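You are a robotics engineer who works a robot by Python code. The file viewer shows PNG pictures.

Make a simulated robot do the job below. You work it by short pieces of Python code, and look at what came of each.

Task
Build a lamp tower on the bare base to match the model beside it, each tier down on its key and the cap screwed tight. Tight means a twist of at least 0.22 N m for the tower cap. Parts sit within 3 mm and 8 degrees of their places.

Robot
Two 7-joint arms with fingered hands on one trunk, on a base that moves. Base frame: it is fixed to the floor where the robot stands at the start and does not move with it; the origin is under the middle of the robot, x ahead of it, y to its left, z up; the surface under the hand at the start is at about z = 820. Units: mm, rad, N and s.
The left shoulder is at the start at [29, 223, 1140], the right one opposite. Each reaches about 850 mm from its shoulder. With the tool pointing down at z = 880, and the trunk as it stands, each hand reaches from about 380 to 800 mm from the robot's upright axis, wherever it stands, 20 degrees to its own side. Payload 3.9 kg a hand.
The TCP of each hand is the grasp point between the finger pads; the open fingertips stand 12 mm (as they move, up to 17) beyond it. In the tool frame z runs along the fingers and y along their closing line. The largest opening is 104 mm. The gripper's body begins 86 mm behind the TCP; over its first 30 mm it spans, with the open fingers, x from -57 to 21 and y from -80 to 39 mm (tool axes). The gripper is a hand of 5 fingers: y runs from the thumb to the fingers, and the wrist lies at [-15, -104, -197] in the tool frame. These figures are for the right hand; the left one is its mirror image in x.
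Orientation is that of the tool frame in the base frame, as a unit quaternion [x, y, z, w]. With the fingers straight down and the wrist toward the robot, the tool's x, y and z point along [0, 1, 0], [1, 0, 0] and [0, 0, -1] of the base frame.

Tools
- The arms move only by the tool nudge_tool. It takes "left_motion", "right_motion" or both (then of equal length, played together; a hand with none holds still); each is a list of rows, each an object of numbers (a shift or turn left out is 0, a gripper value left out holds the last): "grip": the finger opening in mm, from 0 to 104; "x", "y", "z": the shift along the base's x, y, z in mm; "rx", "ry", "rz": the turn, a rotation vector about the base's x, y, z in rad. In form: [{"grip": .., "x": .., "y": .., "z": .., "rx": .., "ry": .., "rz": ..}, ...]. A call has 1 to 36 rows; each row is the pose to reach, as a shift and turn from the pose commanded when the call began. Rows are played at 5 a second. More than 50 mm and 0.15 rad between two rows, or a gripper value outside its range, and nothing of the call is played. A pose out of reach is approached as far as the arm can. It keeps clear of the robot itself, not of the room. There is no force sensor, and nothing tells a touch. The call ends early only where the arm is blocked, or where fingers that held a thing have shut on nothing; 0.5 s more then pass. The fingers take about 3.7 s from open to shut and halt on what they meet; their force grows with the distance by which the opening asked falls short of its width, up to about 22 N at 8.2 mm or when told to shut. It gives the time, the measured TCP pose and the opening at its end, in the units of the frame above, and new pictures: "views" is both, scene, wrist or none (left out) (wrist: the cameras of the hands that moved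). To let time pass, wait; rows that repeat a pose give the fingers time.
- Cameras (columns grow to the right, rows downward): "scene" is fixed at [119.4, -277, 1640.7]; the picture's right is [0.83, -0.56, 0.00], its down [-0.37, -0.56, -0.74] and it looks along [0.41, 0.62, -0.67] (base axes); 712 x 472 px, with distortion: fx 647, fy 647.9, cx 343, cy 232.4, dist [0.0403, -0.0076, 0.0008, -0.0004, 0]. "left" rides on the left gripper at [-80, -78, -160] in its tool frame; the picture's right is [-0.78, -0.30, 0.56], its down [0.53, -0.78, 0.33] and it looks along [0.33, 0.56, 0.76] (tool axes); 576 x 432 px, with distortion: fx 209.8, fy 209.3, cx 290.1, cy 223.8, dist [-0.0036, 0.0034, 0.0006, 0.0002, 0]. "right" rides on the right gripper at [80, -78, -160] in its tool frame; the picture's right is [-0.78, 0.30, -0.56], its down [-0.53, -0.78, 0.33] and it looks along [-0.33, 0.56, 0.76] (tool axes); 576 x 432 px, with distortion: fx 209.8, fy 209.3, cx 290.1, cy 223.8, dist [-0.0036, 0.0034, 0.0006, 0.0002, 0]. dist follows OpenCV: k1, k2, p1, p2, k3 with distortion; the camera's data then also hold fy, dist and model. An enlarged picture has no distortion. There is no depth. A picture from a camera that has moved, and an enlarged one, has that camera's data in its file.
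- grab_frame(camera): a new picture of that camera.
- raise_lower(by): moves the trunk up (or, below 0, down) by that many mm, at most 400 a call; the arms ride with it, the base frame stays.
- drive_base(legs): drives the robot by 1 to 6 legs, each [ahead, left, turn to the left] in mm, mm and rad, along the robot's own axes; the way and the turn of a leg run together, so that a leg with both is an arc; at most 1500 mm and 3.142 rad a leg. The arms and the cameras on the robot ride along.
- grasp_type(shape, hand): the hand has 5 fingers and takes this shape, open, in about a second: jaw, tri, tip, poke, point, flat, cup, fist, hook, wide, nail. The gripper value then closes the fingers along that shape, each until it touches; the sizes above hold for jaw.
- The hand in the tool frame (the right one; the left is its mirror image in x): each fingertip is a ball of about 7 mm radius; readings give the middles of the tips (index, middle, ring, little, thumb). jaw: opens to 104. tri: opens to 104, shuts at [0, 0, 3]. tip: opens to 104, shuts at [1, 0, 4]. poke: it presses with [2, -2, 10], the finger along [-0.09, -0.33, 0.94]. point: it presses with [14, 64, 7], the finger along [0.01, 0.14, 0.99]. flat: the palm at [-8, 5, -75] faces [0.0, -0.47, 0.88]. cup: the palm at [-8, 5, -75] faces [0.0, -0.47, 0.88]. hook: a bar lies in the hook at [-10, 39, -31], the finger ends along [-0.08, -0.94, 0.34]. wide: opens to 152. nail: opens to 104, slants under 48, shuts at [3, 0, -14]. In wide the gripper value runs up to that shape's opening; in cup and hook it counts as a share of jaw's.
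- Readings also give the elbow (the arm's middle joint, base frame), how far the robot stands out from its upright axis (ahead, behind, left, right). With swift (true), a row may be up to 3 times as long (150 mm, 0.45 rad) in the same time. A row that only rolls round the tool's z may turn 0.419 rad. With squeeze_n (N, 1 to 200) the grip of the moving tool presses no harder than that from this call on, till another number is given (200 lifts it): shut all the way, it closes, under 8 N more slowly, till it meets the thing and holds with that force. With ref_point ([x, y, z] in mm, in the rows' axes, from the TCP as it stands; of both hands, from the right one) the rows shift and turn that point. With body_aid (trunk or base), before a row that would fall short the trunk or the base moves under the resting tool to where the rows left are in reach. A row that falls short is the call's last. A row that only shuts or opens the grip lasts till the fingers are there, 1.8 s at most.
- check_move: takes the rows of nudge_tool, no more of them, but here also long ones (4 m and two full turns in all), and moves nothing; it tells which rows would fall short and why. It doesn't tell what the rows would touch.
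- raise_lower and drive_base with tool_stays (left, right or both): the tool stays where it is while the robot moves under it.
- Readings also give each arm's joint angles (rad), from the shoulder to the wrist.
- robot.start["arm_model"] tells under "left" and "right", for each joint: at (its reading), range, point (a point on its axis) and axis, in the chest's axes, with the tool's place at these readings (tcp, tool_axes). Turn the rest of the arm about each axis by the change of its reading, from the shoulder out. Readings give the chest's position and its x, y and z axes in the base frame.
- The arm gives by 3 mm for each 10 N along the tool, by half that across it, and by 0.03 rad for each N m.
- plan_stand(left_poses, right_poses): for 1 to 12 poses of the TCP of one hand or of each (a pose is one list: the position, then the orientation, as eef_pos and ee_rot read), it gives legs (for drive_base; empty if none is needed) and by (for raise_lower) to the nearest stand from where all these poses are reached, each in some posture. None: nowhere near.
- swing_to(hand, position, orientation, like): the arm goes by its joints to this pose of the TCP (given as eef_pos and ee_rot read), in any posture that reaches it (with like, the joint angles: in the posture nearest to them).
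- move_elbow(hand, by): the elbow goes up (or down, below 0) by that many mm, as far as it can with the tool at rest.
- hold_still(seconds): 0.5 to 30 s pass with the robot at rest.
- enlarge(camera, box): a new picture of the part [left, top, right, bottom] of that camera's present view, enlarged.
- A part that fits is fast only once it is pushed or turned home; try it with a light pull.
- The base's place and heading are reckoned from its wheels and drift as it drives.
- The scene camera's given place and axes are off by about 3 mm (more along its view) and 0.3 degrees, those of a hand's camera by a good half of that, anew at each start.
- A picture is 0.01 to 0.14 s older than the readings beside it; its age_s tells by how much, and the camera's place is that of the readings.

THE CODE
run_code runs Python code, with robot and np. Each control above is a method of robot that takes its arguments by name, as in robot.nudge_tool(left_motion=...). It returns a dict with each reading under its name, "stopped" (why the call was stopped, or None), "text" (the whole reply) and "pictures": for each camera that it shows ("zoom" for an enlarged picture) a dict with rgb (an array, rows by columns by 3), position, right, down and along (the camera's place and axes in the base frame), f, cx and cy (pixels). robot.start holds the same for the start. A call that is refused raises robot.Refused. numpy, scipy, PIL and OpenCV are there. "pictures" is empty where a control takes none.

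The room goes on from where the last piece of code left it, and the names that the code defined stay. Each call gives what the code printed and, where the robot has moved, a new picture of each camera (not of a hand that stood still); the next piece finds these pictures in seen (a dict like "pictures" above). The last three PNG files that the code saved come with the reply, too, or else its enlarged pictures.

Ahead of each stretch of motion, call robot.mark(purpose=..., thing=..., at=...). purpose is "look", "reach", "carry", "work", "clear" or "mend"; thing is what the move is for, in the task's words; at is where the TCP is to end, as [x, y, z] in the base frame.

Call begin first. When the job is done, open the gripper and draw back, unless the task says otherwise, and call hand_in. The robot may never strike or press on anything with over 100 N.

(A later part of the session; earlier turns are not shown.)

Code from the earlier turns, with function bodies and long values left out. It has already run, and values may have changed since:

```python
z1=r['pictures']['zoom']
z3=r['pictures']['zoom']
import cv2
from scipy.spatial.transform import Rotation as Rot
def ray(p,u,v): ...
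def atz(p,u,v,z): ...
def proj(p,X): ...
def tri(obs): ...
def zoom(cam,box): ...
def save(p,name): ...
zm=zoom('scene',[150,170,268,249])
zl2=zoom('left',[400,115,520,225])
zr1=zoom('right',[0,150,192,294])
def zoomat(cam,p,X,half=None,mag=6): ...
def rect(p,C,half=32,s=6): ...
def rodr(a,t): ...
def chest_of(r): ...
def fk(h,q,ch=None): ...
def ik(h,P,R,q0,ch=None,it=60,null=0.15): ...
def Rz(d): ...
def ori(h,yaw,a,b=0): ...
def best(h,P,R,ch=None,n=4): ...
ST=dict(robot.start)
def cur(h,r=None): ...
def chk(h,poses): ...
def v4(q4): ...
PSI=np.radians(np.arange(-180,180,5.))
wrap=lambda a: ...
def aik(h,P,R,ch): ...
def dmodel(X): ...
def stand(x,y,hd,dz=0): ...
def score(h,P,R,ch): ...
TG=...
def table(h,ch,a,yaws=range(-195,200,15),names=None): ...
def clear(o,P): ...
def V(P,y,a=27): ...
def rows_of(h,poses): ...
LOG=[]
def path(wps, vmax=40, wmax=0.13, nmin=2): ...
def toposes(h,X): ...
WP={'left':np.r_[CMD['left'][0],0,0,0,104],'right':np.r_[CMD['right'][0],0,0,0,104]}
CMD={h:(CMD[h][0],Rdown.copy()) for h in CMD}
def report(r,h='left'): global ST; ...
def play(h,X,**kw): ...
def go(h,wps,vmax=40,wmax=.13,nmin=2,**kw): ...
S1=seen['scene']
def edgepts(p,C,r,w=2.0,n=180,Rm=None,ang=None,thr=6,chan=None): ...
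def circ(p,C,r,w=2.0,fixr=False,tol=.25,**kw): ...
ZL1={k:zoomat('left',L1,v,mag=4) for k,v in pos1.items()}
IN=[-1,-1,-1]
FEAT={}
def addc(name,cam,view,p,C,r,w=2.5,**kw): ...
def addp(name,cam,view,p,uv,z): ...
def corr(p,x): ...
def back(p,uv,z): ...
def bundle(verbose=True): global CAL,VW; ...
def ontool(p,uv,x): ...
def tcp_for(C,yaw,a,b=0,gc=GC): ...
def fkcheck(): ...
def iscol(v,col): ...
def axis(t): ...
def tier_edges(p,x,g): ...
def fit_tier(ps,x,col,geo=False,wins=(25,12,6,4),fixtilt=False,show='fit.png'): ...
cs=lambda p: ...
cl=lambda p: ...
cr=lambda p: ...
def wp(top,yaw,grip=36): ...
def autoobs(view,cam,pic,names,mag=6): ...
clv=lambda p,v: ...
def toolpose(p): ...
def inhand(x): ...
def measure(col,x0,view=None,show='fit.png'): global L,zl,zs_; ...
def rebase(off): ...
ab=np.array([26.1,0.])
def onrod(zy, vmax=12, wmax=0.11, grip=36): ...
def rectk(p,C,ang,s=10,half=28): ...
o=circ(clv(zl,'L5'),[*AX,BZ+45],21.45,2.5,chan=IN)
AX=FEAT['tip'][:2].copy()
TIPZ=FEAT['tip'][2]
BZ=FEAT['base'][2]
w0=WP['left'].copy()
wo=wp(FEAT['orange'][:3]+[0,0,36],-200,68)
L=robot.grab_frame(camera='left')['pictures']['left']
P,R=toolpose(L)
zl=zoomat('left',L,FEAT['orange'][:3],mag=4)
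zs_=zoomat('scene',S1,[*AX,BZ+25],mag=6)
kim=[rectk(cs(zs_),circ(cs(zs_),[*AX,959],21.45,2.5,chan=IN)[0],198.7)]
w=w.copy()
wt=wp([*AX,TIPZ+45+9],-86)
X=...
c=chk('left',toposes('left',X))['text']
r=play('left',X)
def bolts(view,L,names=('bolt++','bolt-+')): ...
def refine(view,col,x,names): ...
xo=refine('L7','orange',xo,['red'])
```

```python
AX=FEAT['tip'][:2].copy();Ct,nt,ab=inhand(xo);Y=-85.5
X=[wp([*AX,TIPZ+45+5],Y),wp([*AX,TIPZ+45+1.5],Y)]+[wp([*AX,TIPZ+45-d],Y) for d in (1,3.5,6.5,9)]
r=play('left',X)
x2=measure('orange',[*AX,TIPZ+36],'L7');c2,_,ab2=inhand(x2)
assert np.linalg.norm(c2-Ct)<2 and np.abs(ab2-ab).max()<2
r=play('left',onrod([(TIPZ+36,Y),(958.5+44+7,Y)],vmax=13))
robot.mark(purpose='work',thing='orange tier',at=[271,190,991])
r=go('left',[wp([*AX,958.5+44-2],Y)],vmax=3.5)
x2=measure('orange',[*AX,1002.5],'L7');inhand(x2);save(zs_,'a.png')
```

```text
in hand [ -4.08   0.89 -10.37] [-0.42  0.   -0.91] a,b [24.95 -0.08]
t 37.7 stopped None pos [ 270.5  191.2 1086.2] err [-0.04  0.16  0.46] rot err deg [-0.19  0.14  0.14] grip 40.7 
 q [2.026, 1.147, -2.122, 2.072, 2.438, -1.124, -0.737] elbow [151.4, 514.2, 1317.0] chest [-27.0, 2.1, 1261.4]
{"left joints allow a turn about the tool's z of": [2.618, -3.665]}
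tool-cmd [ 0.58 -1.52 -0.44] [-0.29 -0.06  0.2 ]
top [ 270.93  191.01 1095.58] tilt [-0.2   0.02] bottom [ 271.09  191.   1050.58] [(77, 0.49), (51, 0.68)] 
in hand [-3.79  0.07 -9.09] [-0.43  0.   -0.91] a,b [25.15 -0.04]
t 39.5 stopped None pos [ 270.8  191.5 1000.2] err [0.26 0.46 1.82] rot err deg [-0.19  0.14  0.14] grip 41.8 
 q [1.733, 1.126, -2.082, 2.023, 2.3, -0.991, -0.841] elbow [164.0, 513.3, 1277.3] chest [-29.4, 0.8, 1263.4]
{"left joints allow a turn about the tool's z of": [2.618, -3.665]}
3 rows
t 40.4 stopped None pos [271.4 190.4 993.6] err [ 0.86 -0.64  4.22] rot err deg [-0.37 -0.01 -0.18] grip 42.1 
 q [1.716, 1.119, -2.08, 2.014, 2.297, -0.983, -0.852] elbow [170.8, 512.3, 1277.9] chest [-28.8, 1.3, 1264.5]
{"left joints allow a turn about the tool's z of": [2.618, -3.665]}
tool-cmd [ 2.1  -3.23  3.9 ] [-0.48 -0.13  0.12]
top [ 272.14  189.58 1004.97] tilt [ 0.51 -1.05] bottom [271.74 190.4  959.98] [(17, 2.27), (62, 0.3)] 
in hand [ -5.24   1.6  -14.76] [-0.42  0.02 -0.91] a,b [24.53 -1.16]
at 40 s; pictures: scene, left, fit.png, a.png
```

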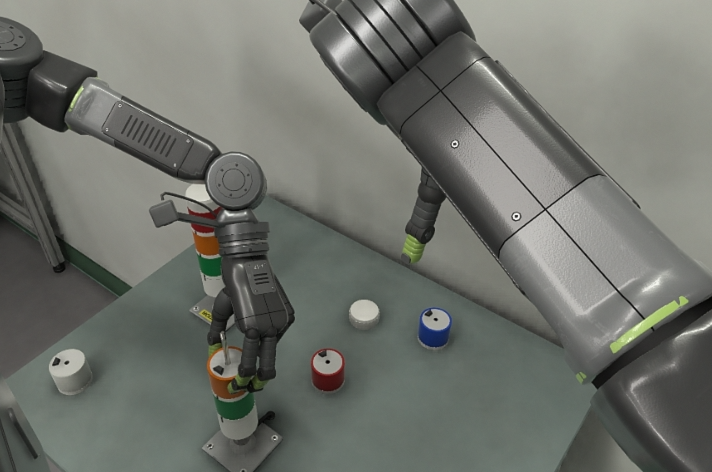

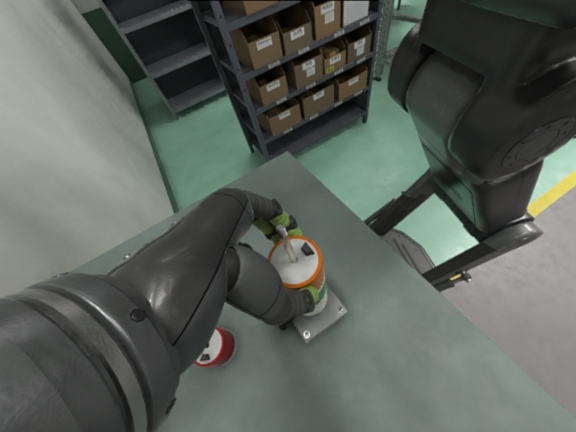

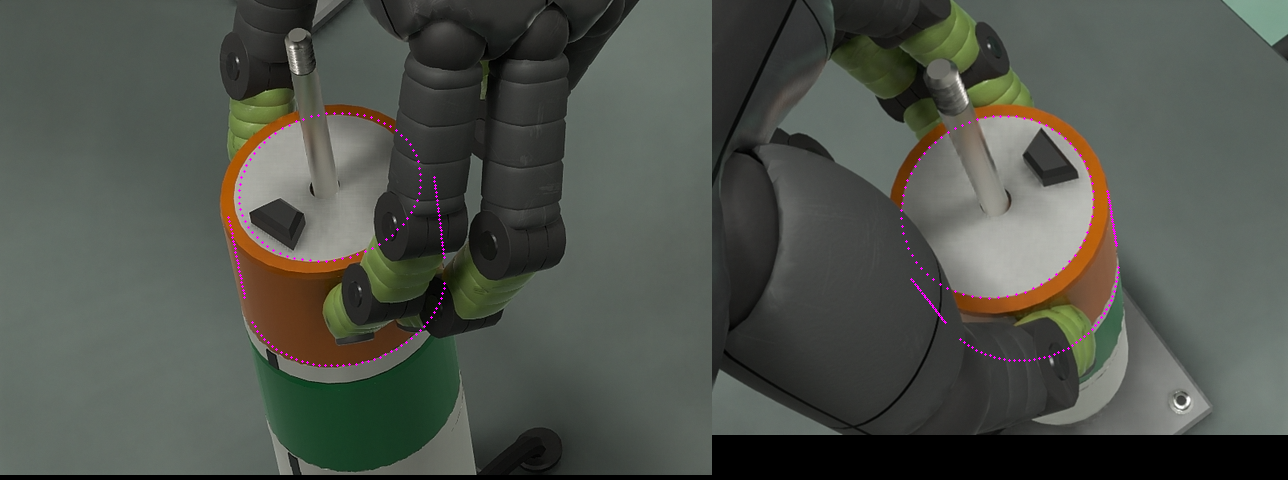

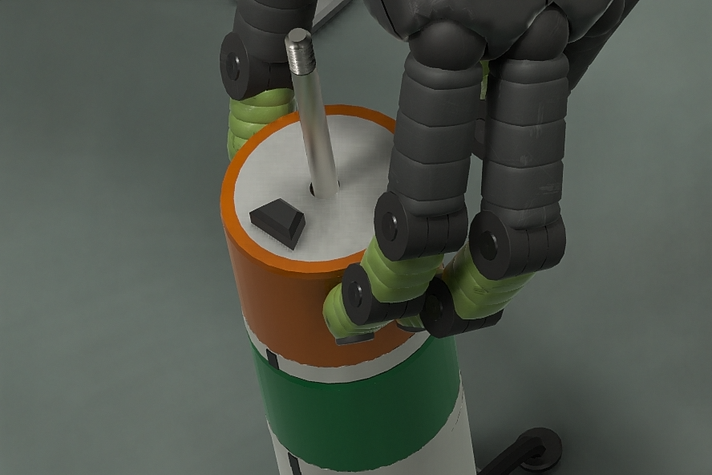

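```python
def topz(z0):
    z=zoomat('scene',S1,[*AX,z0-15],mag=6);C=circ(cs(z),[*AX,z0],21.45,2.5,chan=IN)[0]
    o=cs(z)['position'];d=C-o;t=((AX-o[:2])@d[:2])/(d[:2]@d[:2]);C=o+t*d;print('top',C);return C,z
Co,zo=topz(1002);kim.append(rectk(cs(zo),Co,198.7));assert Co[2]<1004
robot.mark(purpose='clear',thing='orange tier',at=[325,195,1005])
w0=WP['left'].copy();w0[6]=70;w0[2]+=3
Ct=np.array([-3.4,-1.0,-9.4]);ab=np.array([25.6,0])
wr=wp(FEAT['red'][:3]+[.8,1,36],-200,68)
X=path([w0,[325,194,1005,-92,*ab,70],[390,204,985,-140,*ab,70],wr+[-2,0,22,6,0,0,0],wr],vmax=30)
c=chk('left',toposes('left',X))['text'];print(len(X),c);assert c.startswith('every')
r=play('left',[w0])
robot.mark(purpose='reach',thing='red tier',at=[426,214,855])
r=play('left',X)
L=robot.grab_frame(camera='left')['pictures']['left'];L8=L
P,R=toolpose(L);print('tool',P,'tool-cmd',P-CMD['left'][0],np.degrees(Rot.from_matrix(R@CMD['left'][1].T).as_rotvec()))
zl=zoomat('left',L,FEAT['red'][:3],mag=4);Co,zo=topz(1002);kim.append(rectk(cs(zo),Co,198.7))
o=circ(cl(zl),FEAT['red'][:3],21.45,2.5,chan=IN);print(o[:3],FEAT['red'],o[0]-(P+R@Ct))
```

```text
top [ 270.98  190.31 1004.59]
Traceback (most recent call last):
  File "code39", line 5, in <module>
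    Co,zo=topz(1002);kim.append(rectk(cs(zo),Co,198.7));assert Co[2]<1004
                                                               ^^^^^^^^^^
AssertionError
at 40 s; pictures: 129_zoom.png
```

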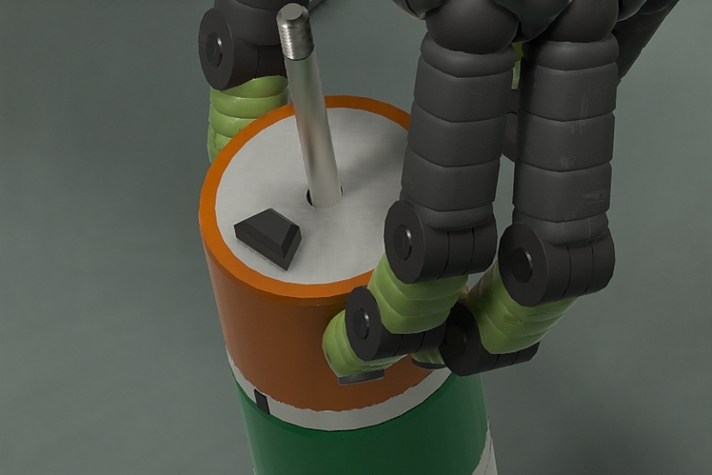

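```python
MAX=(FEAT['boltm+-'][:2]+FEAT['boltm-+'][:2])/2
def zon(p,uv,xy):
    o,d=ray(p,*uv);t=((xy-o[:2])@d[:2])/(d[:2]@d[:2]);return o+t*d
mk=MAX+25*np.array([np.cos(np.radians(198.7)),np.sin(np.radians(198.7))])
zz=[zon(cs(z1),uv,mk)[2] for uv in [(297.5,296),(286,238),(274.5,175)]];print(MAX,zz,np.diff(zz))
assert abs((zz[2]-zz[0])-(Co[2]-BZ))<1.5
robot.mark(purpose='clear',thing='orange tier',at=[325,195,1005])
w0=WP['left'].copy();w0[6]=70
Ct=np.array([-3.4,-1.0,-9.4]);ab=np.array([25.6,0])
wr=wp(FEAT['red'][:3]+[.8,1,36],-200,68)
X=path([w0,[325,194,1008,-92,*ab,70],[390,204,985,-140,*ab,70],wr+[-2,0,22,6,0,0,0],wr],vmax=30)
c=chk('left',toposes('left',X))['text'];print(len(X),c);assert c.startswith('every')
r=play('left',[w0])
robot.mark(purpose='reach',thing='red tier',at=[426,214,855])
r=play('left',X)
L=robot.grab_frame(camera='left')['pictures']['left'];L8=L
P,R=toolpose(L);print('tool',P,'tool-cmd',P-CMD['left'][0],np.degrees(Rot.from_matrix(R@CMD['left'][1].T).as_rotvec()))
zl=zoomat('left',L,FEAT['red'][:3],mag=4);Co,zo=topz(1004);kim.append(rectk(cs(zo),Co,198.7))
o=circ(cl(zl),FEAT['red'][:3],21.45,2.5,chan=IN);print(o[:3],FEAT['red'],o[0]-(P+R@Ct))
```

```text
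[358.25 430.25] [np.float64(918.3570062441969), np.float64(962.9727569897148), np.float64(1008.400786307021)] [44.62 45.43]
19 every row is in reach
left fingertips at the last pose, as now bent (base frame): [[405.0, 234.0, 892.0], [398.0, 219.0, 884.0], [414.0, 167.0, 940.0], [409.0, 154.0, 939.0], [455.0, 208.0, 890.0]]
t 42.2 stopped None pos [270.5 191.5 990. ] err [-0.04  0.46  0.62] rot err deg [-0.22  0.14  0.03] grip 68.9 
 q [1.71, 1.119, -2.084, 2.014, 2.292, -0.977, -0.852] elbow [169.5, 510.3, 1277.7] chest [-27.9, 2.0, 1263.4]
{"left joints allow a turn about the tool's z of": [2.618, -3.665]}
t 47.1 stopped None pos [426.7 216.4 892.6] err [0.35 0.51 1.64] rot err deg [-0.03  0.15  0.25] grip 67.7 
 q [1.496, 0.246, -2.14, 1.239, 1.78, -1.754, -2.379] elbow [333.7, 287.0, 1226.9] chest [-27.6, -0.3, 1264.1]
{"left joints allow a turn about the tool's z of": [0.873, -4.887]}
tool [426.56 215.33 891.03] tool-cmd [ 0.21 -0.56  0.07] [-0.23  0.31  0.15]
top [ 270.95  190.32 1004.82]
(array([428.23, 214.75, 864.91]), 21.32, 160) [426.15 213.61 864.91  21.44] [  1.02   0.65 -36.07]
at 47 s; pictures: scene, left, 134_zoom.png, 135_zoom.png
```

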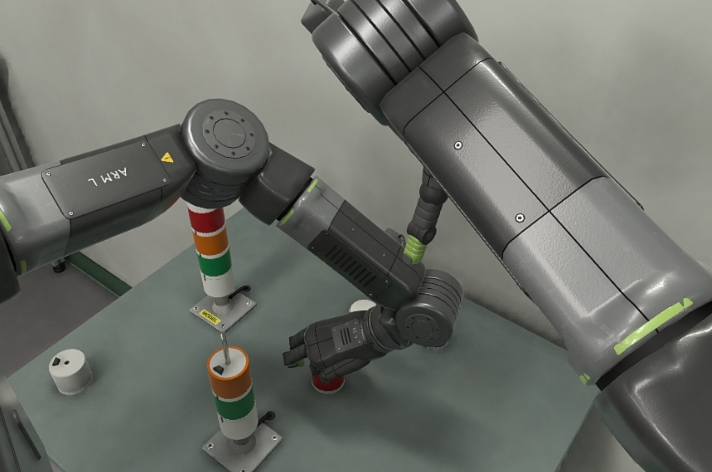

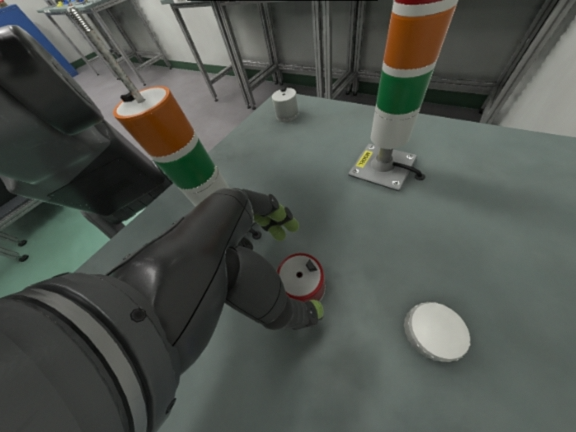

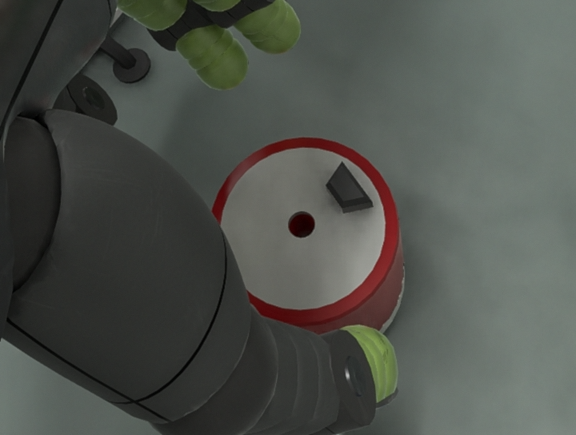

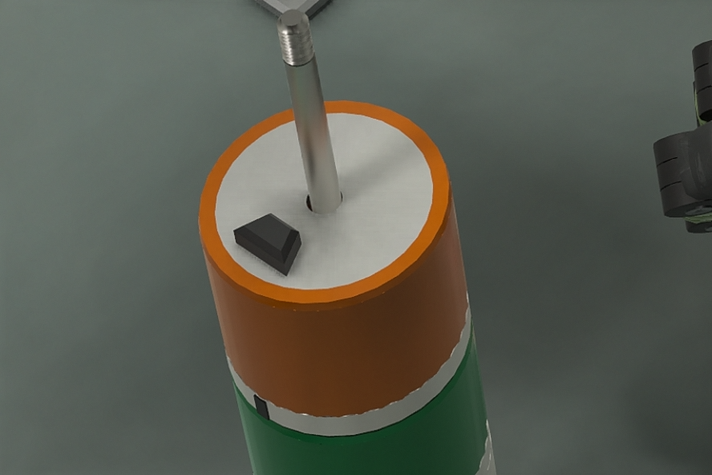

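```python
addc('red','left','L8',zl,atz(zl,301.5,224.5,865),21.3,chan=IN)
zcap8=zoomat('left',L8,[542,282,838],mag=4);zmb8=zoomat('left',L8,[*MAX,826]);zcapS=zoomat('scene',S1,[542,282,835])
w=WP['left']+[.8,.6,-36,0,0,0,-2]
X=list(path([WP['left'],w],vmax=14));w=w.copy();w[6]=36
r=play('left',X+[w]);print(r['left_fingertips'])
assert r['stopped'] is None and 39<r['left_grip_width']<48
robot.mark(purpose='carry',thing='red tier',at=[271,190,1040])
Ct=np.array([-3.9,.5,-9.8]);ab=np.array([25.1,0]);Y=-85.3
wt=wp([*AX,TIPZ+45+9],Y)
X=path([WP['left'],[426,215,900,-197,*ab,36],[410,210,1030,-160,*ab,36],[345,198,1120,-116,*ab,36],wt+[8,1,12,-3,0,0,0],wt])
c=chk('left',toposes('left',X))['text'];print(len(X),c);assert c.startswith('every')
r=play('left',X)
xr=measure('red',[*AX,TIPZ+55],'L7')
xr=refine('L9','red',xr,[])
```

```text
red L8 [429.69 215.02 865.  ] 20.92 163
t 49.4 stopped None pos [426.9 215.5 855.8] err [-0.25 -0.99  0.84] rot err deg [0.01 0.32 0.19] grip 41.5 
 q [1.431, 0.206, -2.176, 1.148, 1.766, -1.702, -2.414] elbow [333.4, 275.5, 1207.6] chest [-27.6, -0.3, 1263.6]
{"left joints allow a turn about the tool's z of": [0.873, -4.189]}
[[-7.5, 26.6, 4.1], [9.1, 28.8, 4.2], [25.7, -6.2, -61.3], [35.9, -7.9, -66.6], [-0.8, -29.2, 3.4]]
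20 every row is in reach
left fingertips at the last pose, as now bent (base frame): [[264.0, 163.0, 1105.0], [280.0, 162.0, 1098.0], [319.0, 202.0, 1150.0], [331.0, 204.0, 1151.0], [267.0, 219.0, 1102.0]]
t 54.1 stopped None pos [ 270.5  191.  1106.3] err [-0.12  0.34  1.96] rot err deg [-0.19  0.1   0.27] grip 41.5 
 q [2.035, 1.157, -2.068, 2.072, 2.449, -1.169, -0.691] elbow [149.4, 514.8, 1318.2] chest [-29.8, 1.6, 1262.2]
{"left joints allow a turn about the tool's z of": [2.618, -3.665]}
tool-cmd [ 1.54 -1.26  0.79] [-0.16 -0.19  0.3 ]
top [ 274.31  190.16 1113.59] tilt [0.43 0.03] bottom [ 273.97  190.14 1068.6 ] [(17, 2.66), (65, 0.22)] 
bolt++ [ 2.15 -0.15  0.  ] 80
bolt-+ [ 2.15 -0.35  0.  ] 80
[ 0.49 -0.06 -0.04  0.01  0.15 -0.06] tip [ 271.86  190.19 1060.81]
top [ 274.15  192.02 1111.98] tilt [0.71 0.01] bottom [ 273.59  192.02 1066.98] [(69, 0.18)] 
top [ 273.68  190.19 1114.02] tilt [ 0.69 -0.09] bottom [ 273.14  190.26 1069.02] [(63, 0.41), (64, 0.21)]
at 54 s; pictures: scene, left, fit.png, rect.png
```

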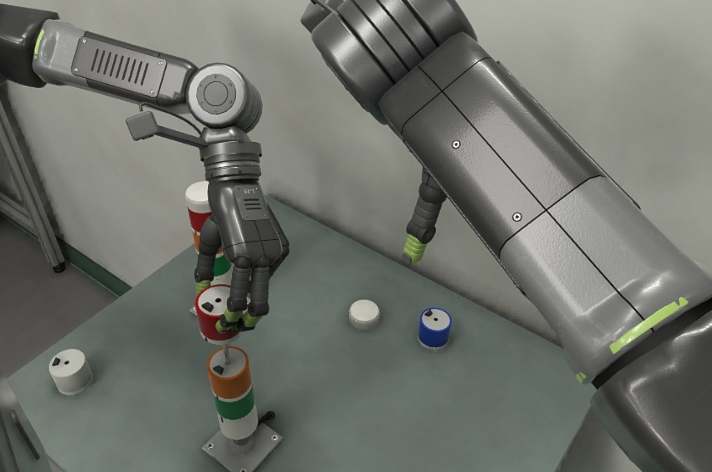

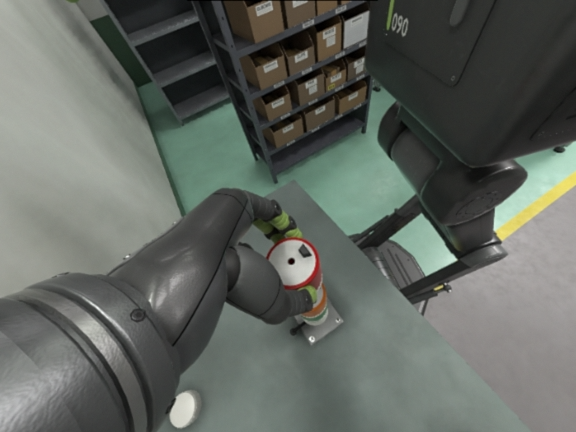

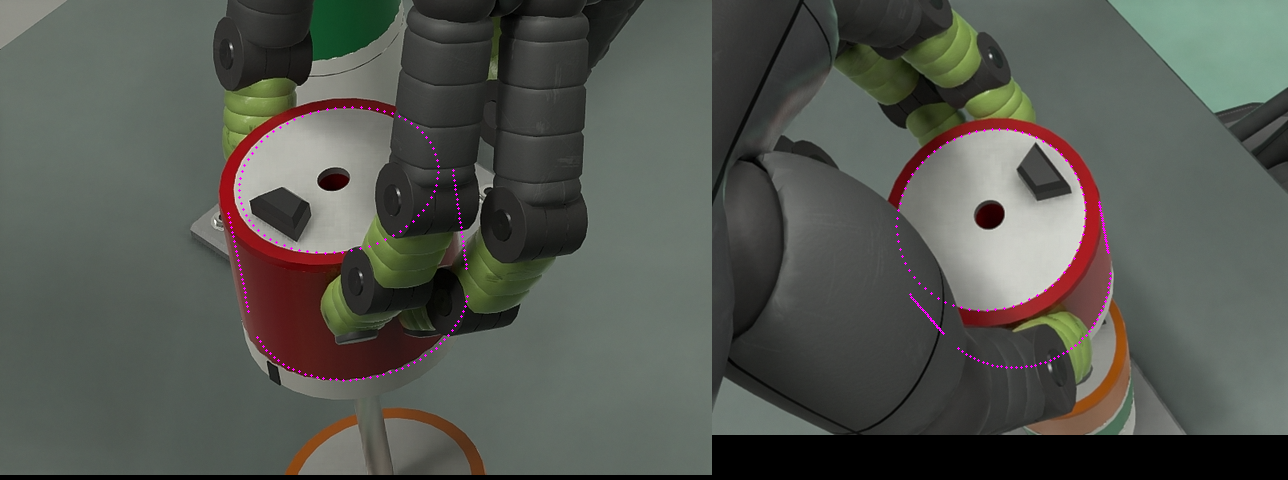

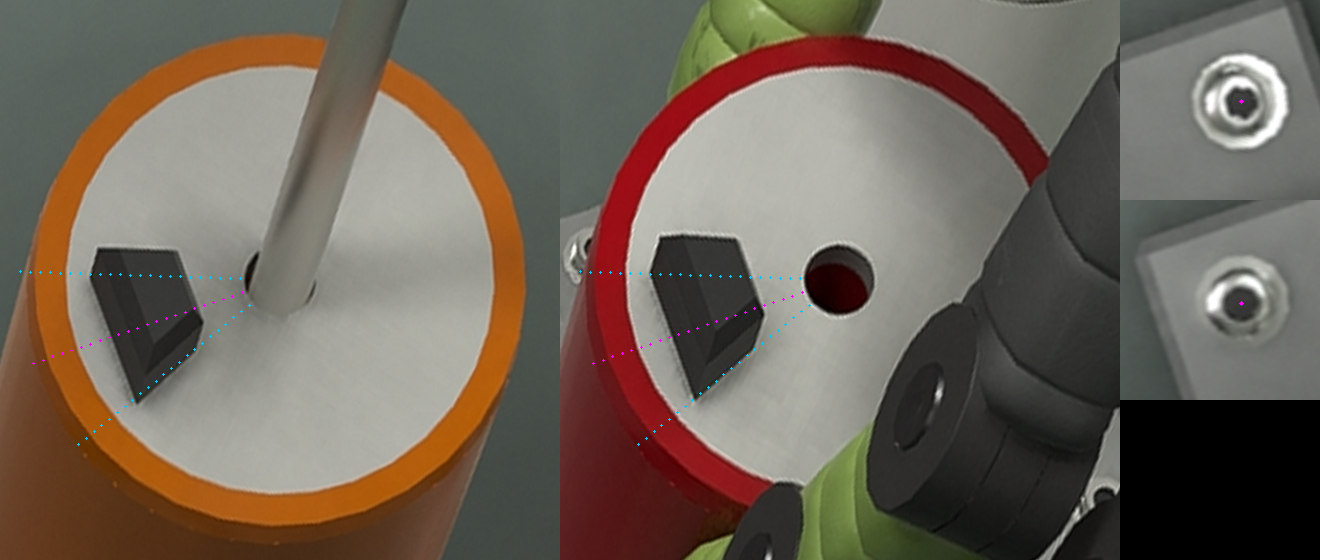

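```python
AX=FEAT['tip'][:2].copy();TIPZ=FEAT['tip'][2];BZ=FEAT['base'][2];Ct,nt,ab=inhand(xr);Y=-85.0
X=[wp([*AX,TIPZ+45+4.5],Y),wp([*AX,TIPZ+45+1.5],Y)]+[wp([*AX,TIPZ+45-d],Y) for d in (1,3.5,6.5,9)]
r=play('left',X)
x2=measure('red',[*AX,TIPZ+36],'L9');c2,_,ab2=inhand(x2)
assert np.linalg.norm(c2-Ct)<2.2 and np.abs(ab2-ab).max()<2
robot.mark(purpose='work',thing='red tier',at=[271,190,1040])
X=list(onrod([(TIPZ+36,Y),(BZ+135+7,Y)],vmax=10))+[wp([*AX,BZ+135+d],Y) for d in (4,1,-1.5)]
r=play('left',X)
Cr,zo=topz(1050);print(BZ+135)
```

```text
in hand [ -1.38   0.72 -10.04] [-0.41  0.   -0.91] a,b [24.42 -0.15]
t 56.0 stopped None pos [ 268.3  190.6 1087.5] err [-0.62 -0.03  0.4 ] rot err deg [ 0.12  0.21 -0.19] grip 41.4 
 q [1.998, 1.162, -2.079, 2.084, 2.412, -1.133, -0.71] elbow [150.3, 520.0, 1314.1] chest [-29.9, 1.6, 1262.2]
{"left joints allow a turn about the tool's z of": [2.618, -3.665]}
tool-cmd [ 1.16 -0.54  0.05] [ 0.03  0.15 -0.12]
top [ 271.54  190.79 1096.17] tilt [-1.56  0.49] bottom [ 272.77  190.4  1051.18] [(39, 0.99), (44, 0.73)] 
in hand [-1.35  0.09 -9.35] [-0.44 -0.01 -0.9 ] a,b [25.93  0.48]
t 57.9 stopped None pos [ 270.2  191.1 1040.6] err [1.28 0.47 2.16] rot err deg [-0.12  0.09 -0.25] grip 41.6 
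 q [1.838, 1.155, -2.061, 2.07, 2.328, -1.052, -0.766] elbow [156.2, 515.1, 1294.9] chest [-27.3, 2.1, 1264.9]
{"left joints allow a turn about the tool's z of": [2.793, -3.665]}
top [ 272.    190.14 1049.09]
1049.6514336537703
at 58 s; pictures: scene, left, fit.png
```

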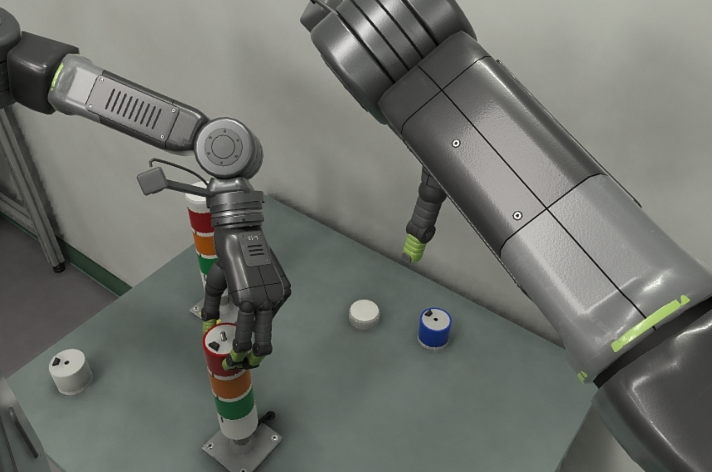

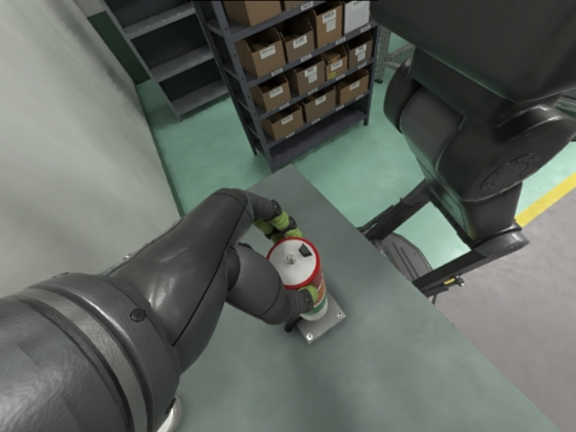

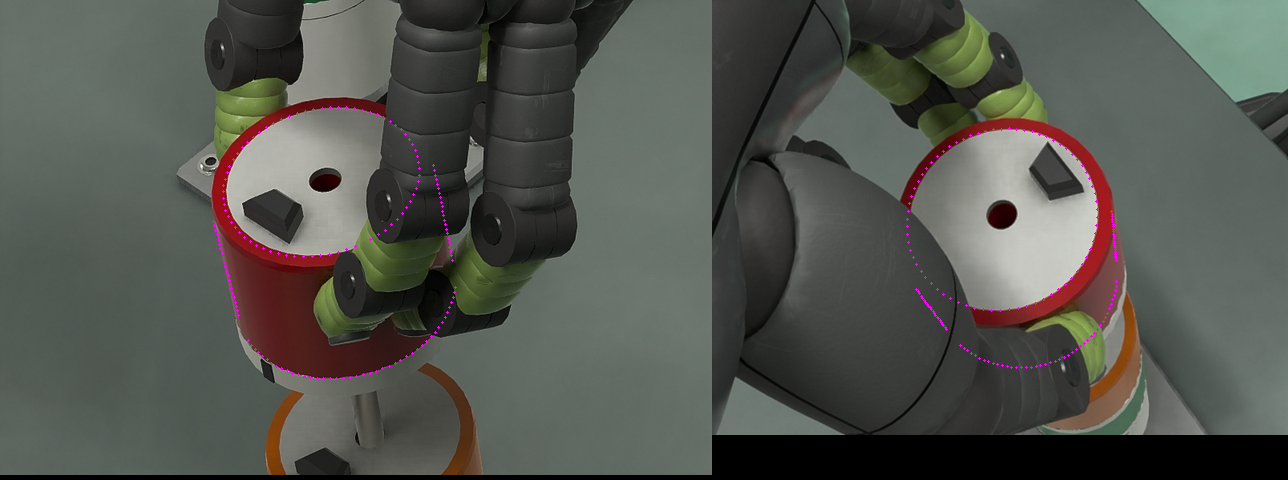

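```python
for cam,vw,p,uv in [('scene','S',z3,(492,119.5)),('left','L0',zl2,(132,258)),('right','R0',zr1,(283,82))]:
    addc('cap',cam,vw,p,atz(p,*uv,839.5),23,1.5,chan=IN)
bundle(False);print(FEAT['cap'])
for vw,p in [('L8',zcap8),('L1',ZL1['cap'])]:
    addc('cap','left',vw,p,atz(p,*proj(clv(p,vw),FEAT['cap'][:3])[0],838),23,1.2,chan=IN)
bundle(False);print(FEAT['cap'],FEAT['tip'],FEAT['orange'])
MAX=(FEAT['boltm+-'][:2]+FEAT['boltm-+'][:2])/2
print('model cap top',zon(cs(zm),(315.5,127),MAX))
save(np.hstack([rect(cs(zcapS),FEAT['cap'][:3],50,6),rect(clv(zcap8,'L8'),FEAT['cap'][:3],50,6)]),'rect.png')
ch=chest_of(ST)
TG['cap']=[*FEAT['cap'][:2],835];TG['top']=[*AX,1075]
table('left',ch,12,range(-285,50,15),['cap','top'])
for y in (-255,-240,-225,-210,-195,-90,-60,-30):
    o=aik('left',TG['cap'],ori('left',y,12),ch)
    if o is None: print(y,None);continue
    c=clear(o,TG['cap']);print(y,o['W'].round(),[(int(round(np.degrees(p))),round(float(m),2),int(cc)) for p,m,cc in zip(PSI,o['m'],c) if m>0 and p>1 and int(round(np.degrees(p)))%15==0])
```

```text
cap S [535.51 282.8  839.5 ] 22.83 172
cap L0 [542.04 284.67 839.5 ] 22.92 158
cap R0 [541.97 285.01 839.5 ] 23.1 167
[542.51 283.18 839.82  23.01]
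cap L8 [543.41 283.44 838.  ] 22.7 155
cap L1 [540.75 283.17 838.  ] 22.75 171
[542.56 283.18 839.52  23.  ] [ 271.81  190.15 1060.71] [431.93 329.66 864.46  21.45]
model cap top [ 358.54  430.56 1069.46]
left  a=12   -285   -270   -255   -240   -225   -210   -195   -180   -165   -150   -135   -120   -105    -90    -75    -60    -45    -30    -15      0     15     30     45
cap        56/ 95 42/ 90 31/ 90 24/-10 19/-10      -      -      -      -      -      -      -      -      -      -      -      -      -      - 61/ 10 86/ 35 89/ 55 75/ 65
top             -  4/110 14/115 24/120 33/125 36/125 39/120 40/115 43/110 48/105 50/100 46/ 85 39/ 70 31/ 55 22/ 45 12/ 35  1/ 30      -      -      -      -      -      -
-255 [ 516.  168. 1025.] [(60, 0.19, 64), (75, 0.25, 52), (90, 0.31, 56), (105, 0.23, 75), (120, 0.17, 102), (135, 0.13, 112)]
-240 [ 547.  165. 1025.] [(60, 0.15, 80), (75, 0.21, 72), (90, 0.19, 77), (105, 0.14, 92), (120, 0.11, 101), (135, 0.1, 101)]
-225 [ 577.  170. 1025.] [(60, 0.16, 89), (75, 0.17, 89), (90, 0.12, 89), (105, 0.1, 89), (120, 0.09, 89), (135, 0.09, 89)]
-210 None
-195 None
-90 None
-60 [ 539.  402. 1025.] [(60, 0.5, -37), (75, 0.5, -38), (90, 0.5, -29), (105, 0.43, -16), (120, 0.13, -3)]
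-30 [ 480.  384. 1025.] [(60, 0.95, -49), (75, 0.95, -55), (90, 0.95, -49), (105, 0.77, -33), (120, 0.35, -19)]
at 58 s; pictures: rect.png
```

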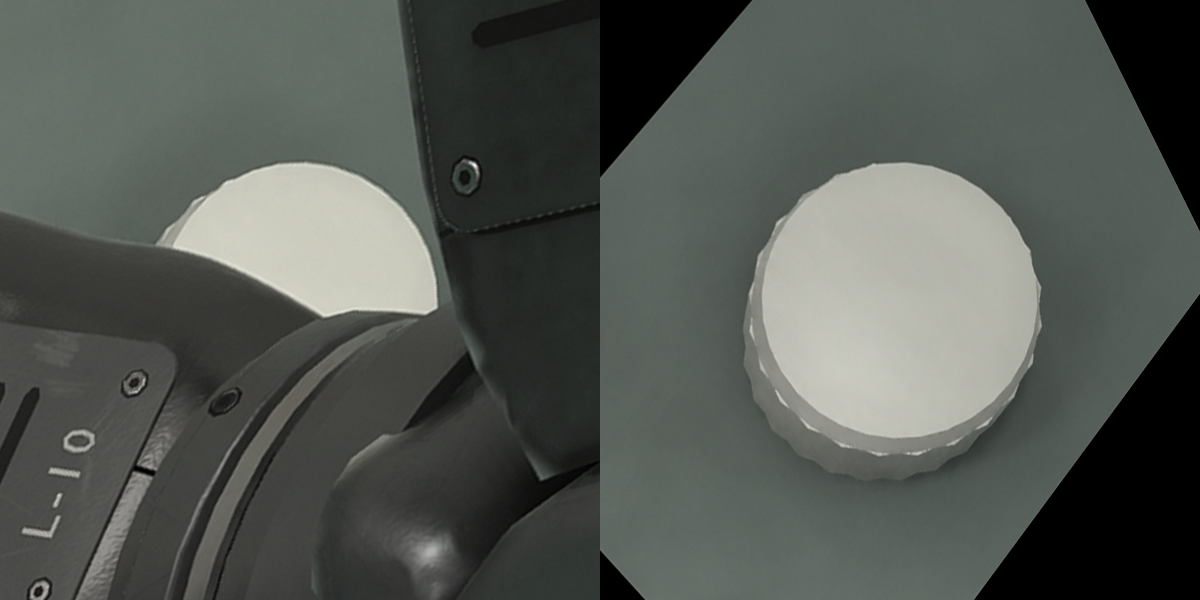

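```python
def dtower(X,xy,top):
    dh=np.maximum(np.hypot(X[...,0]-xy[0],X[...,1]-xy[1])-26,0);return np.hypot(dh,np.maximum(X[...,2]-top,0))
def clear2(o):
    t=np.linspace(0,1,14)[:,None,None]
    X=np.concatenate([o['S']+t*(o['E']-o['S']),o['E']+t*(o['W']-o['E'])])
    return dtower(X,MAX,1070).min(0)-50,dtower(X,AX,1055).min(0)-50
def psi_now():
    o=aik('left',*CMD['left'],chest_of(ST));return np.degrees(PSI[np.linalg.norm(o['E']-ST['left_elbow'],axis=1).argmin()])
print('psi now',psi_now())
for a in (0,12):
  for y in (0,20,40,60,80):
    o=aik('left',TG['cap'],ori('left',y,a),ch);c1,c2=clear2(o)
    print(a,y,o['W'].round(),[(int(round(np.degrees(p))),round(float(m),1),int(x1),int(x2)) for p,m,x1,x2 in zip(PSI,o['m'],c1,c2) if m>0 and p>0 and int(round(np.degrees(p)))%20==0])
for s in LOG:
    o=aik('left',*cur('left',s),chest_of(s));print(int(np.degrees(PSI[np.linalg.norm(o['E']-s['left_elbow'],axis=1).argmin()])),end=' ')
```

```text
psi now 105.00000000000001
0 0 [ 438.  298. 1032.] [(20, 0.7, 52, 40), (40, 0.9, 31, 70), (60, 1.0, 12, 91), (80, 1.0, -4, 103), (100, 0.9, -5, 109), (120, 0.4, 14, 113)]
0 20 [ 439.  262. 1032.] [(20, 0.7, 80, 18), (40, 0.8, 55, 48), (60, 0.8, 31, 68), (80, 0.9, 11, 81), (100, 0.8, 13, 89), (120, 0.4, 37, 93)]
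0 40 [ 453.  227. 1032.] [(20, 0.6, 102, -1), (40, 0.6, 72, 31), (60, 0.6, 43, 54), (80, 0.7, 21, 69), (100, 0.8, 30, 80), (120, 0.4, 60, 86)]
0 60 [ 477.  200. 1032.] [(20, 0.4, 117, -14), (40, 0.4, 82, 19), (60, 0.4, 50, 45), (80, 0.5, 30, 64), (100, 0.6, 45, 79), (120, 0.4, 80, 90), (140, 0.0, 116, 97)]
0 80 [ 510.  183. 1032.] [(20, 0.3, 125, -23), (40, 0.2, 90, 13), (60, 0.3, 59, 39), (80, 0.4, 44, 63), (100, 0.5, 62, 82), (120, 0.4, 96, 96), (140, 0.0, 133, 106)]
12 0 [ 438.  339. 1025.] [(20, 0.7, 19, 65), (40, 0.9, 2, 95), (60, 1.1, -12, 116), (80, 1.1, -26, 128), (100, 0.9, -30, 135), (120, 0.4, -13, 137)]
12 20 [ 425.  300. 1025.] [(20, 0.7, 51, 41), (40, 0.9, 33, 69), (60, 1.0, 14, 87), (80, 1.0, 0, 98), (100, 0.9, -7, 104), (120, 0.4, 8, 106)]
12 40 [ 427.  259. 1025.] [(20, 0.7, 83, 14), (40, 0.8, 60, 42), (60, 0.8, 36, 62), (80, 0.9, 16, 74), (100, 0.8, 13, 80), (120, 0.3, 34, 84)]
12 60 [ 442.  221. 1025.] [(20, 0.6, 109, -7), (40, 0.5, 79, 23), (60, 0.6, 49, 45), (80, 0.6, 25, 60), (100, 0.7, 30, 70), (120, 0.3, 60, 76)]
12 80 [ 470.  190. 1025.] [(20, 0.4, 125, -21), (40, 0.3, 89, 12), (60, 0.4, 56, 37), (80, 0.4, 34, 56), (100, 0.5, 46, 70), (120, 0.3, 82, 81), (140, 0.0, 120, 88)]
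35 85 70 70 45 55 59 59 105 105 105 119 119 100 105 105 105 105 115 119 100 100 105
at 58 s; pictures: none, as the robot has not moved
```

```python
AX=FEAT['tip'][:2].copy()
robot.mark(purpose='clear',thing='red tier',at=[305,192,1085])
w0=WP['left'].copy();w0[6]=70
ab=np.array([12.,0]);nt=ori('left',0,*ab).T@[0,0,1];Ct=np.array([.5,-.7,4])+8.5*nt
wc=wp(FEAT['cap'][:3]+[0,0,32],75,68)
X=path([w0,[305,193,1080,-84,22,0,70],[440,225,1060,-35,16,0,70],[520,270,990,40,12,0,70],wc+[0,0,30,-3,0,0,0],wc],vmax=36)
c=chk('left',toposes('left',X))['text'];print(len(X),c);assert c.startswith('every')
for x in X[4::2]:
    o=aik('left',x[:3],ori('left',*x[3:6]),ch);c1,c2=clear2(o);k=(o['m']>0)&(PSI>.9)
    print(x[:4].round(),np.degrees(PSI[k][[0,-1]]).round(),o['m'][k].max().round(2),c1[k].min().round(),c2[k].min().round())
    assert min(c1[k].min(),c2[k].min())>20
r=play('left',[w0])
robot.mark(purpose='reach',thing='tower cap',at=[542,284,835])
r=play('left',X);print('psi',psi_now())
L=robot.grab_frame(camera='left')['pictures']['left'];L10=L
P,R=toolpose(L);print('tool',P,'tool-cmd',P-CMD['left'][0],np.degrees(Rot.from_matrix(R@CMD['left'][1].T).as_rotvec()))
zl=zoomat('left',L,FEAT['cap'][:3],mag=4);Cr,zo=topz(1050)
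o=circ(cl(zl),FEAT['cap'][:3],23,2.5,chan=IN);print(o[:3],FEAT['cap'],o[0]-(P+R@Ct))
```

```text
30 every row is in reach
left fingertips at the last pose, as now bent (base frame): [[558.0, 308.0, 866.0], [542.0, 314.0, 862.0], [504.0, 290.0, 926.0], [492.0, 291.0, 930.0], [536.0, 256.0, 865.0]]
[ 347.  199. 1078.  -77.] [ 55. 125.] 0.62 77.0 173.0
[ 385.  208. 1073.  -63.] [ 55. 125.] 0.66 76.0 180.0
[ 418.  217. 1066.  -48.] [ 55. 150.] 0.64 76.0 182.0
[ 442.  226. 1059.  -34.] [ 55. 150.] 0.61 75.0 177.0
[ 460.  234. 1052.  -21.] [ 55. 150.] 0.58 74.0 168.0
[ 475.  242. 1043.   -9.] [ 55. 150.] 0.55 71.0 156.0
[ 488.  249. 1033.    4.] [ 55. 145.] 0.53 67.0 141.0
[ 500.  257. 1021.   16.] [ 55. 145.] 0.54 62.0 124.0
[ 510.  264. 1006.   28.] [ 55. 140.] 0.57 56.0 106.0
[521. 270. 989.  41.] [ 55. 135.] 0.63 50.0 89.0
[532. 277. 961.  55.] [ 55. 135.] 0.62 42.0 70.0
[541. 283. 920.  67.] [ 55. 135.] 0.59 35.0 53.0
[542. 284. 877.  74.] [ 55. 140.] 0.55 32.0 41.0
t 59.7 stopped None pos [ 270.2  190.3 1039. ] err [ 1.28 -0.33  0.56] rot err deg [ 0.02  0.09 -0.16] grip 69.6 
 q [1.836, 1.155, -2.065, 2.07, 2.325, -1.052, -0.764] elbow [156.2, 515.1, 1294.9] chest [-27.1, 2.1, 1264.8]
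{"left joints allow a turn about the tool's z of": [2.793, -3.665]}
t 66.2 stopped None pos [544.3 281.7 866.4] err [ 1.89 -2.24 -0.63] rot err deg [-0.24  0.33  0.06] grip 68.6 
 q [1.433, 0.586, -2.03, 1.457, 0.876, -1.365, 2.538] elbow [290.9, 384.3, 1215.8] chest [-27.5, 1.3, 1264.6]
{"left joints allow a turn about the tool's z of": [6.283, -1.222]}
psi 110.0
tool [543.14 283.16 867.12] tool-cmd [ 0.74 -0.78  0.09] [-0.14  0.41  0.22]
top [ 272.02  190.08 1049.08]
(array([541.98, 283.23, 839.52]), 22.99, 161) [542.56 283.18 839.52  23.  ] [ -1.35   0.83 -32.09]
at 66 s; pictures: scene, left, 159_zoom.png, 160_zoom.png
```

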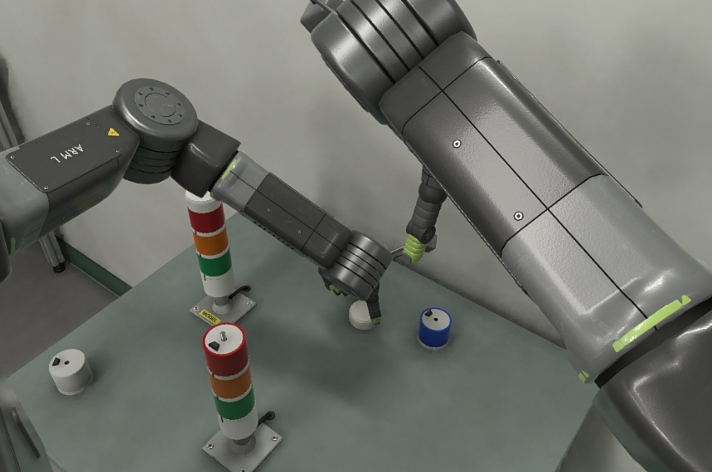

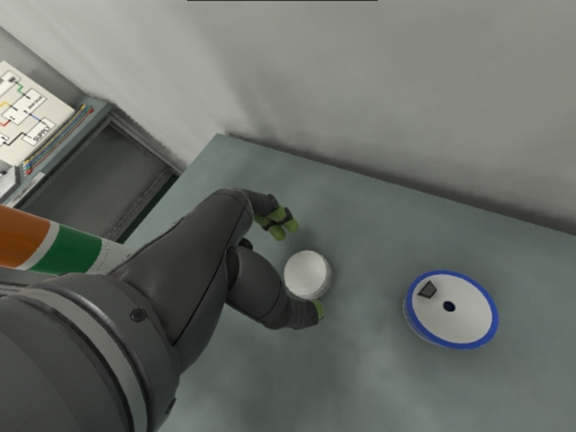

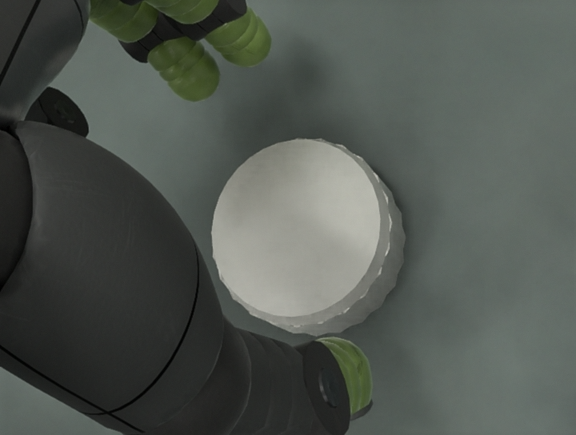

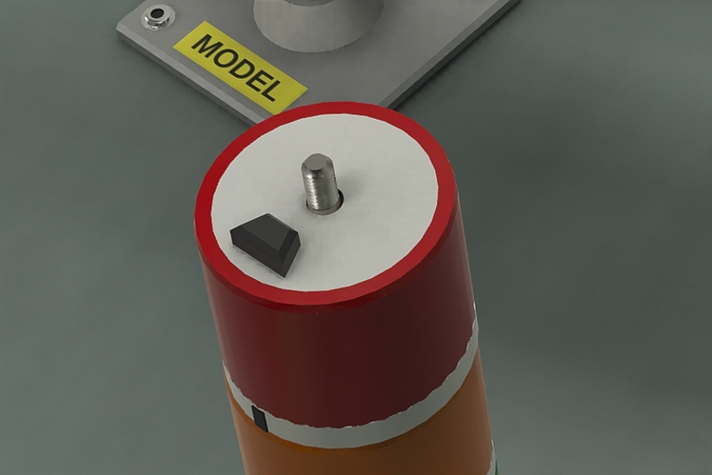

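```python
zred=zo
w=WP['left']+[-1.3,.8,-32,0,0,0,-2]
X=list(path([WP['left'],w],vmax=12));w=w.copy();w[6]=36
r=play('left',X+[w]);print(r['left_fingertips'])
assert r['stopped'] is None and 39<r['left_grip_width']<50
L=robot.grab_frame(camera='left')['pictures']['left'];zc1=zoomat('left',L,FEAT['cap'][:3],mag=4)
o=circ(cl(zc1),FEAT['cap'][:3],23,3,chan=IN);print(o[:3]);assert o[2]>90
robot.mark(purpose='carry',thing='tower cap',at=[272,190,1070])
Y=-70;wt=wp([*AX,TIPZ+20+9],Y)
X=path([WP['left'],[540,283,885,72,*ab,36],[520,268,995,40,*ab,36],[435,225,1075,-25,*ab,36],[325,198,1105,-62,*ab,36],wt+[5,1,11,1,0,0,0],wt])
c=chk('left',toposes('left',X))['text'];print(len(X),c);assert c.startswith('every')
r=play('left',X);print('psi',psi_now())
L=robot.grab_frame(camera='left')['pictures']['left']
zl=zoomat('left',L,[*AX,TIPZ+22],mag=4);zs_=zoomat('scene',S1,[*AX,TIPZ+12],mag=5)
```

```text
t 68.6 stopped None pos [540.1 284.6 835.3] err [-1.01 -0.14  0.27] rot err deg [-0.24  0.33  0.06] grip 43.1 
 q [1.388, 0.555, -2.065, 1.4, 0.859, -1.311, 2.569] elbow [293.0, 378.4, 1201.6] chest [-26.0, 0.2, 1261.7]
{"left joints allow a turn about the tool's z of": [3.665, -1.396]}
[[-9.3, 28.3, 3.5], [9.0, 29.0, 2.9], [24.9, -7.1, -60.8], [36.0, -7.2, -67.0], [-0.5, -30.2, 2.2]]
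(array([543.5 , 283.29, 839.52]), 22.89, 144)
25 every row is in reach
left fingertips at the last pose, as now bent (base frame): [[273.0, 160.0, 1084.0], [290.0, 166.0, 1081.0], [305.0, 209.0, 1141.0], [316.0, 213.0, 1144.0], [262.0, 218.0, 1083.0]]
t 74.1 stopped None pos [ 272.7  189.  1087.4] err [ 0.33 -0.61  2.07] rot err deg [-0.19 -0.26 -0.18] grip 41.8 
 q [2.009, 1.347, -1.99, 2.32, 2.053, -0.951, -0.351] elbow [96.9, 538.2, 1292.7] chest [-27.1, 2.3, 1261.3]
{"left joints allow a turn about the tool's z of": [3.142, -0.524]}
psi 95.0
at 74 s; pictures: scene, left, 164_zoom.png, 168_zoom.png, 169_zoom.png
```

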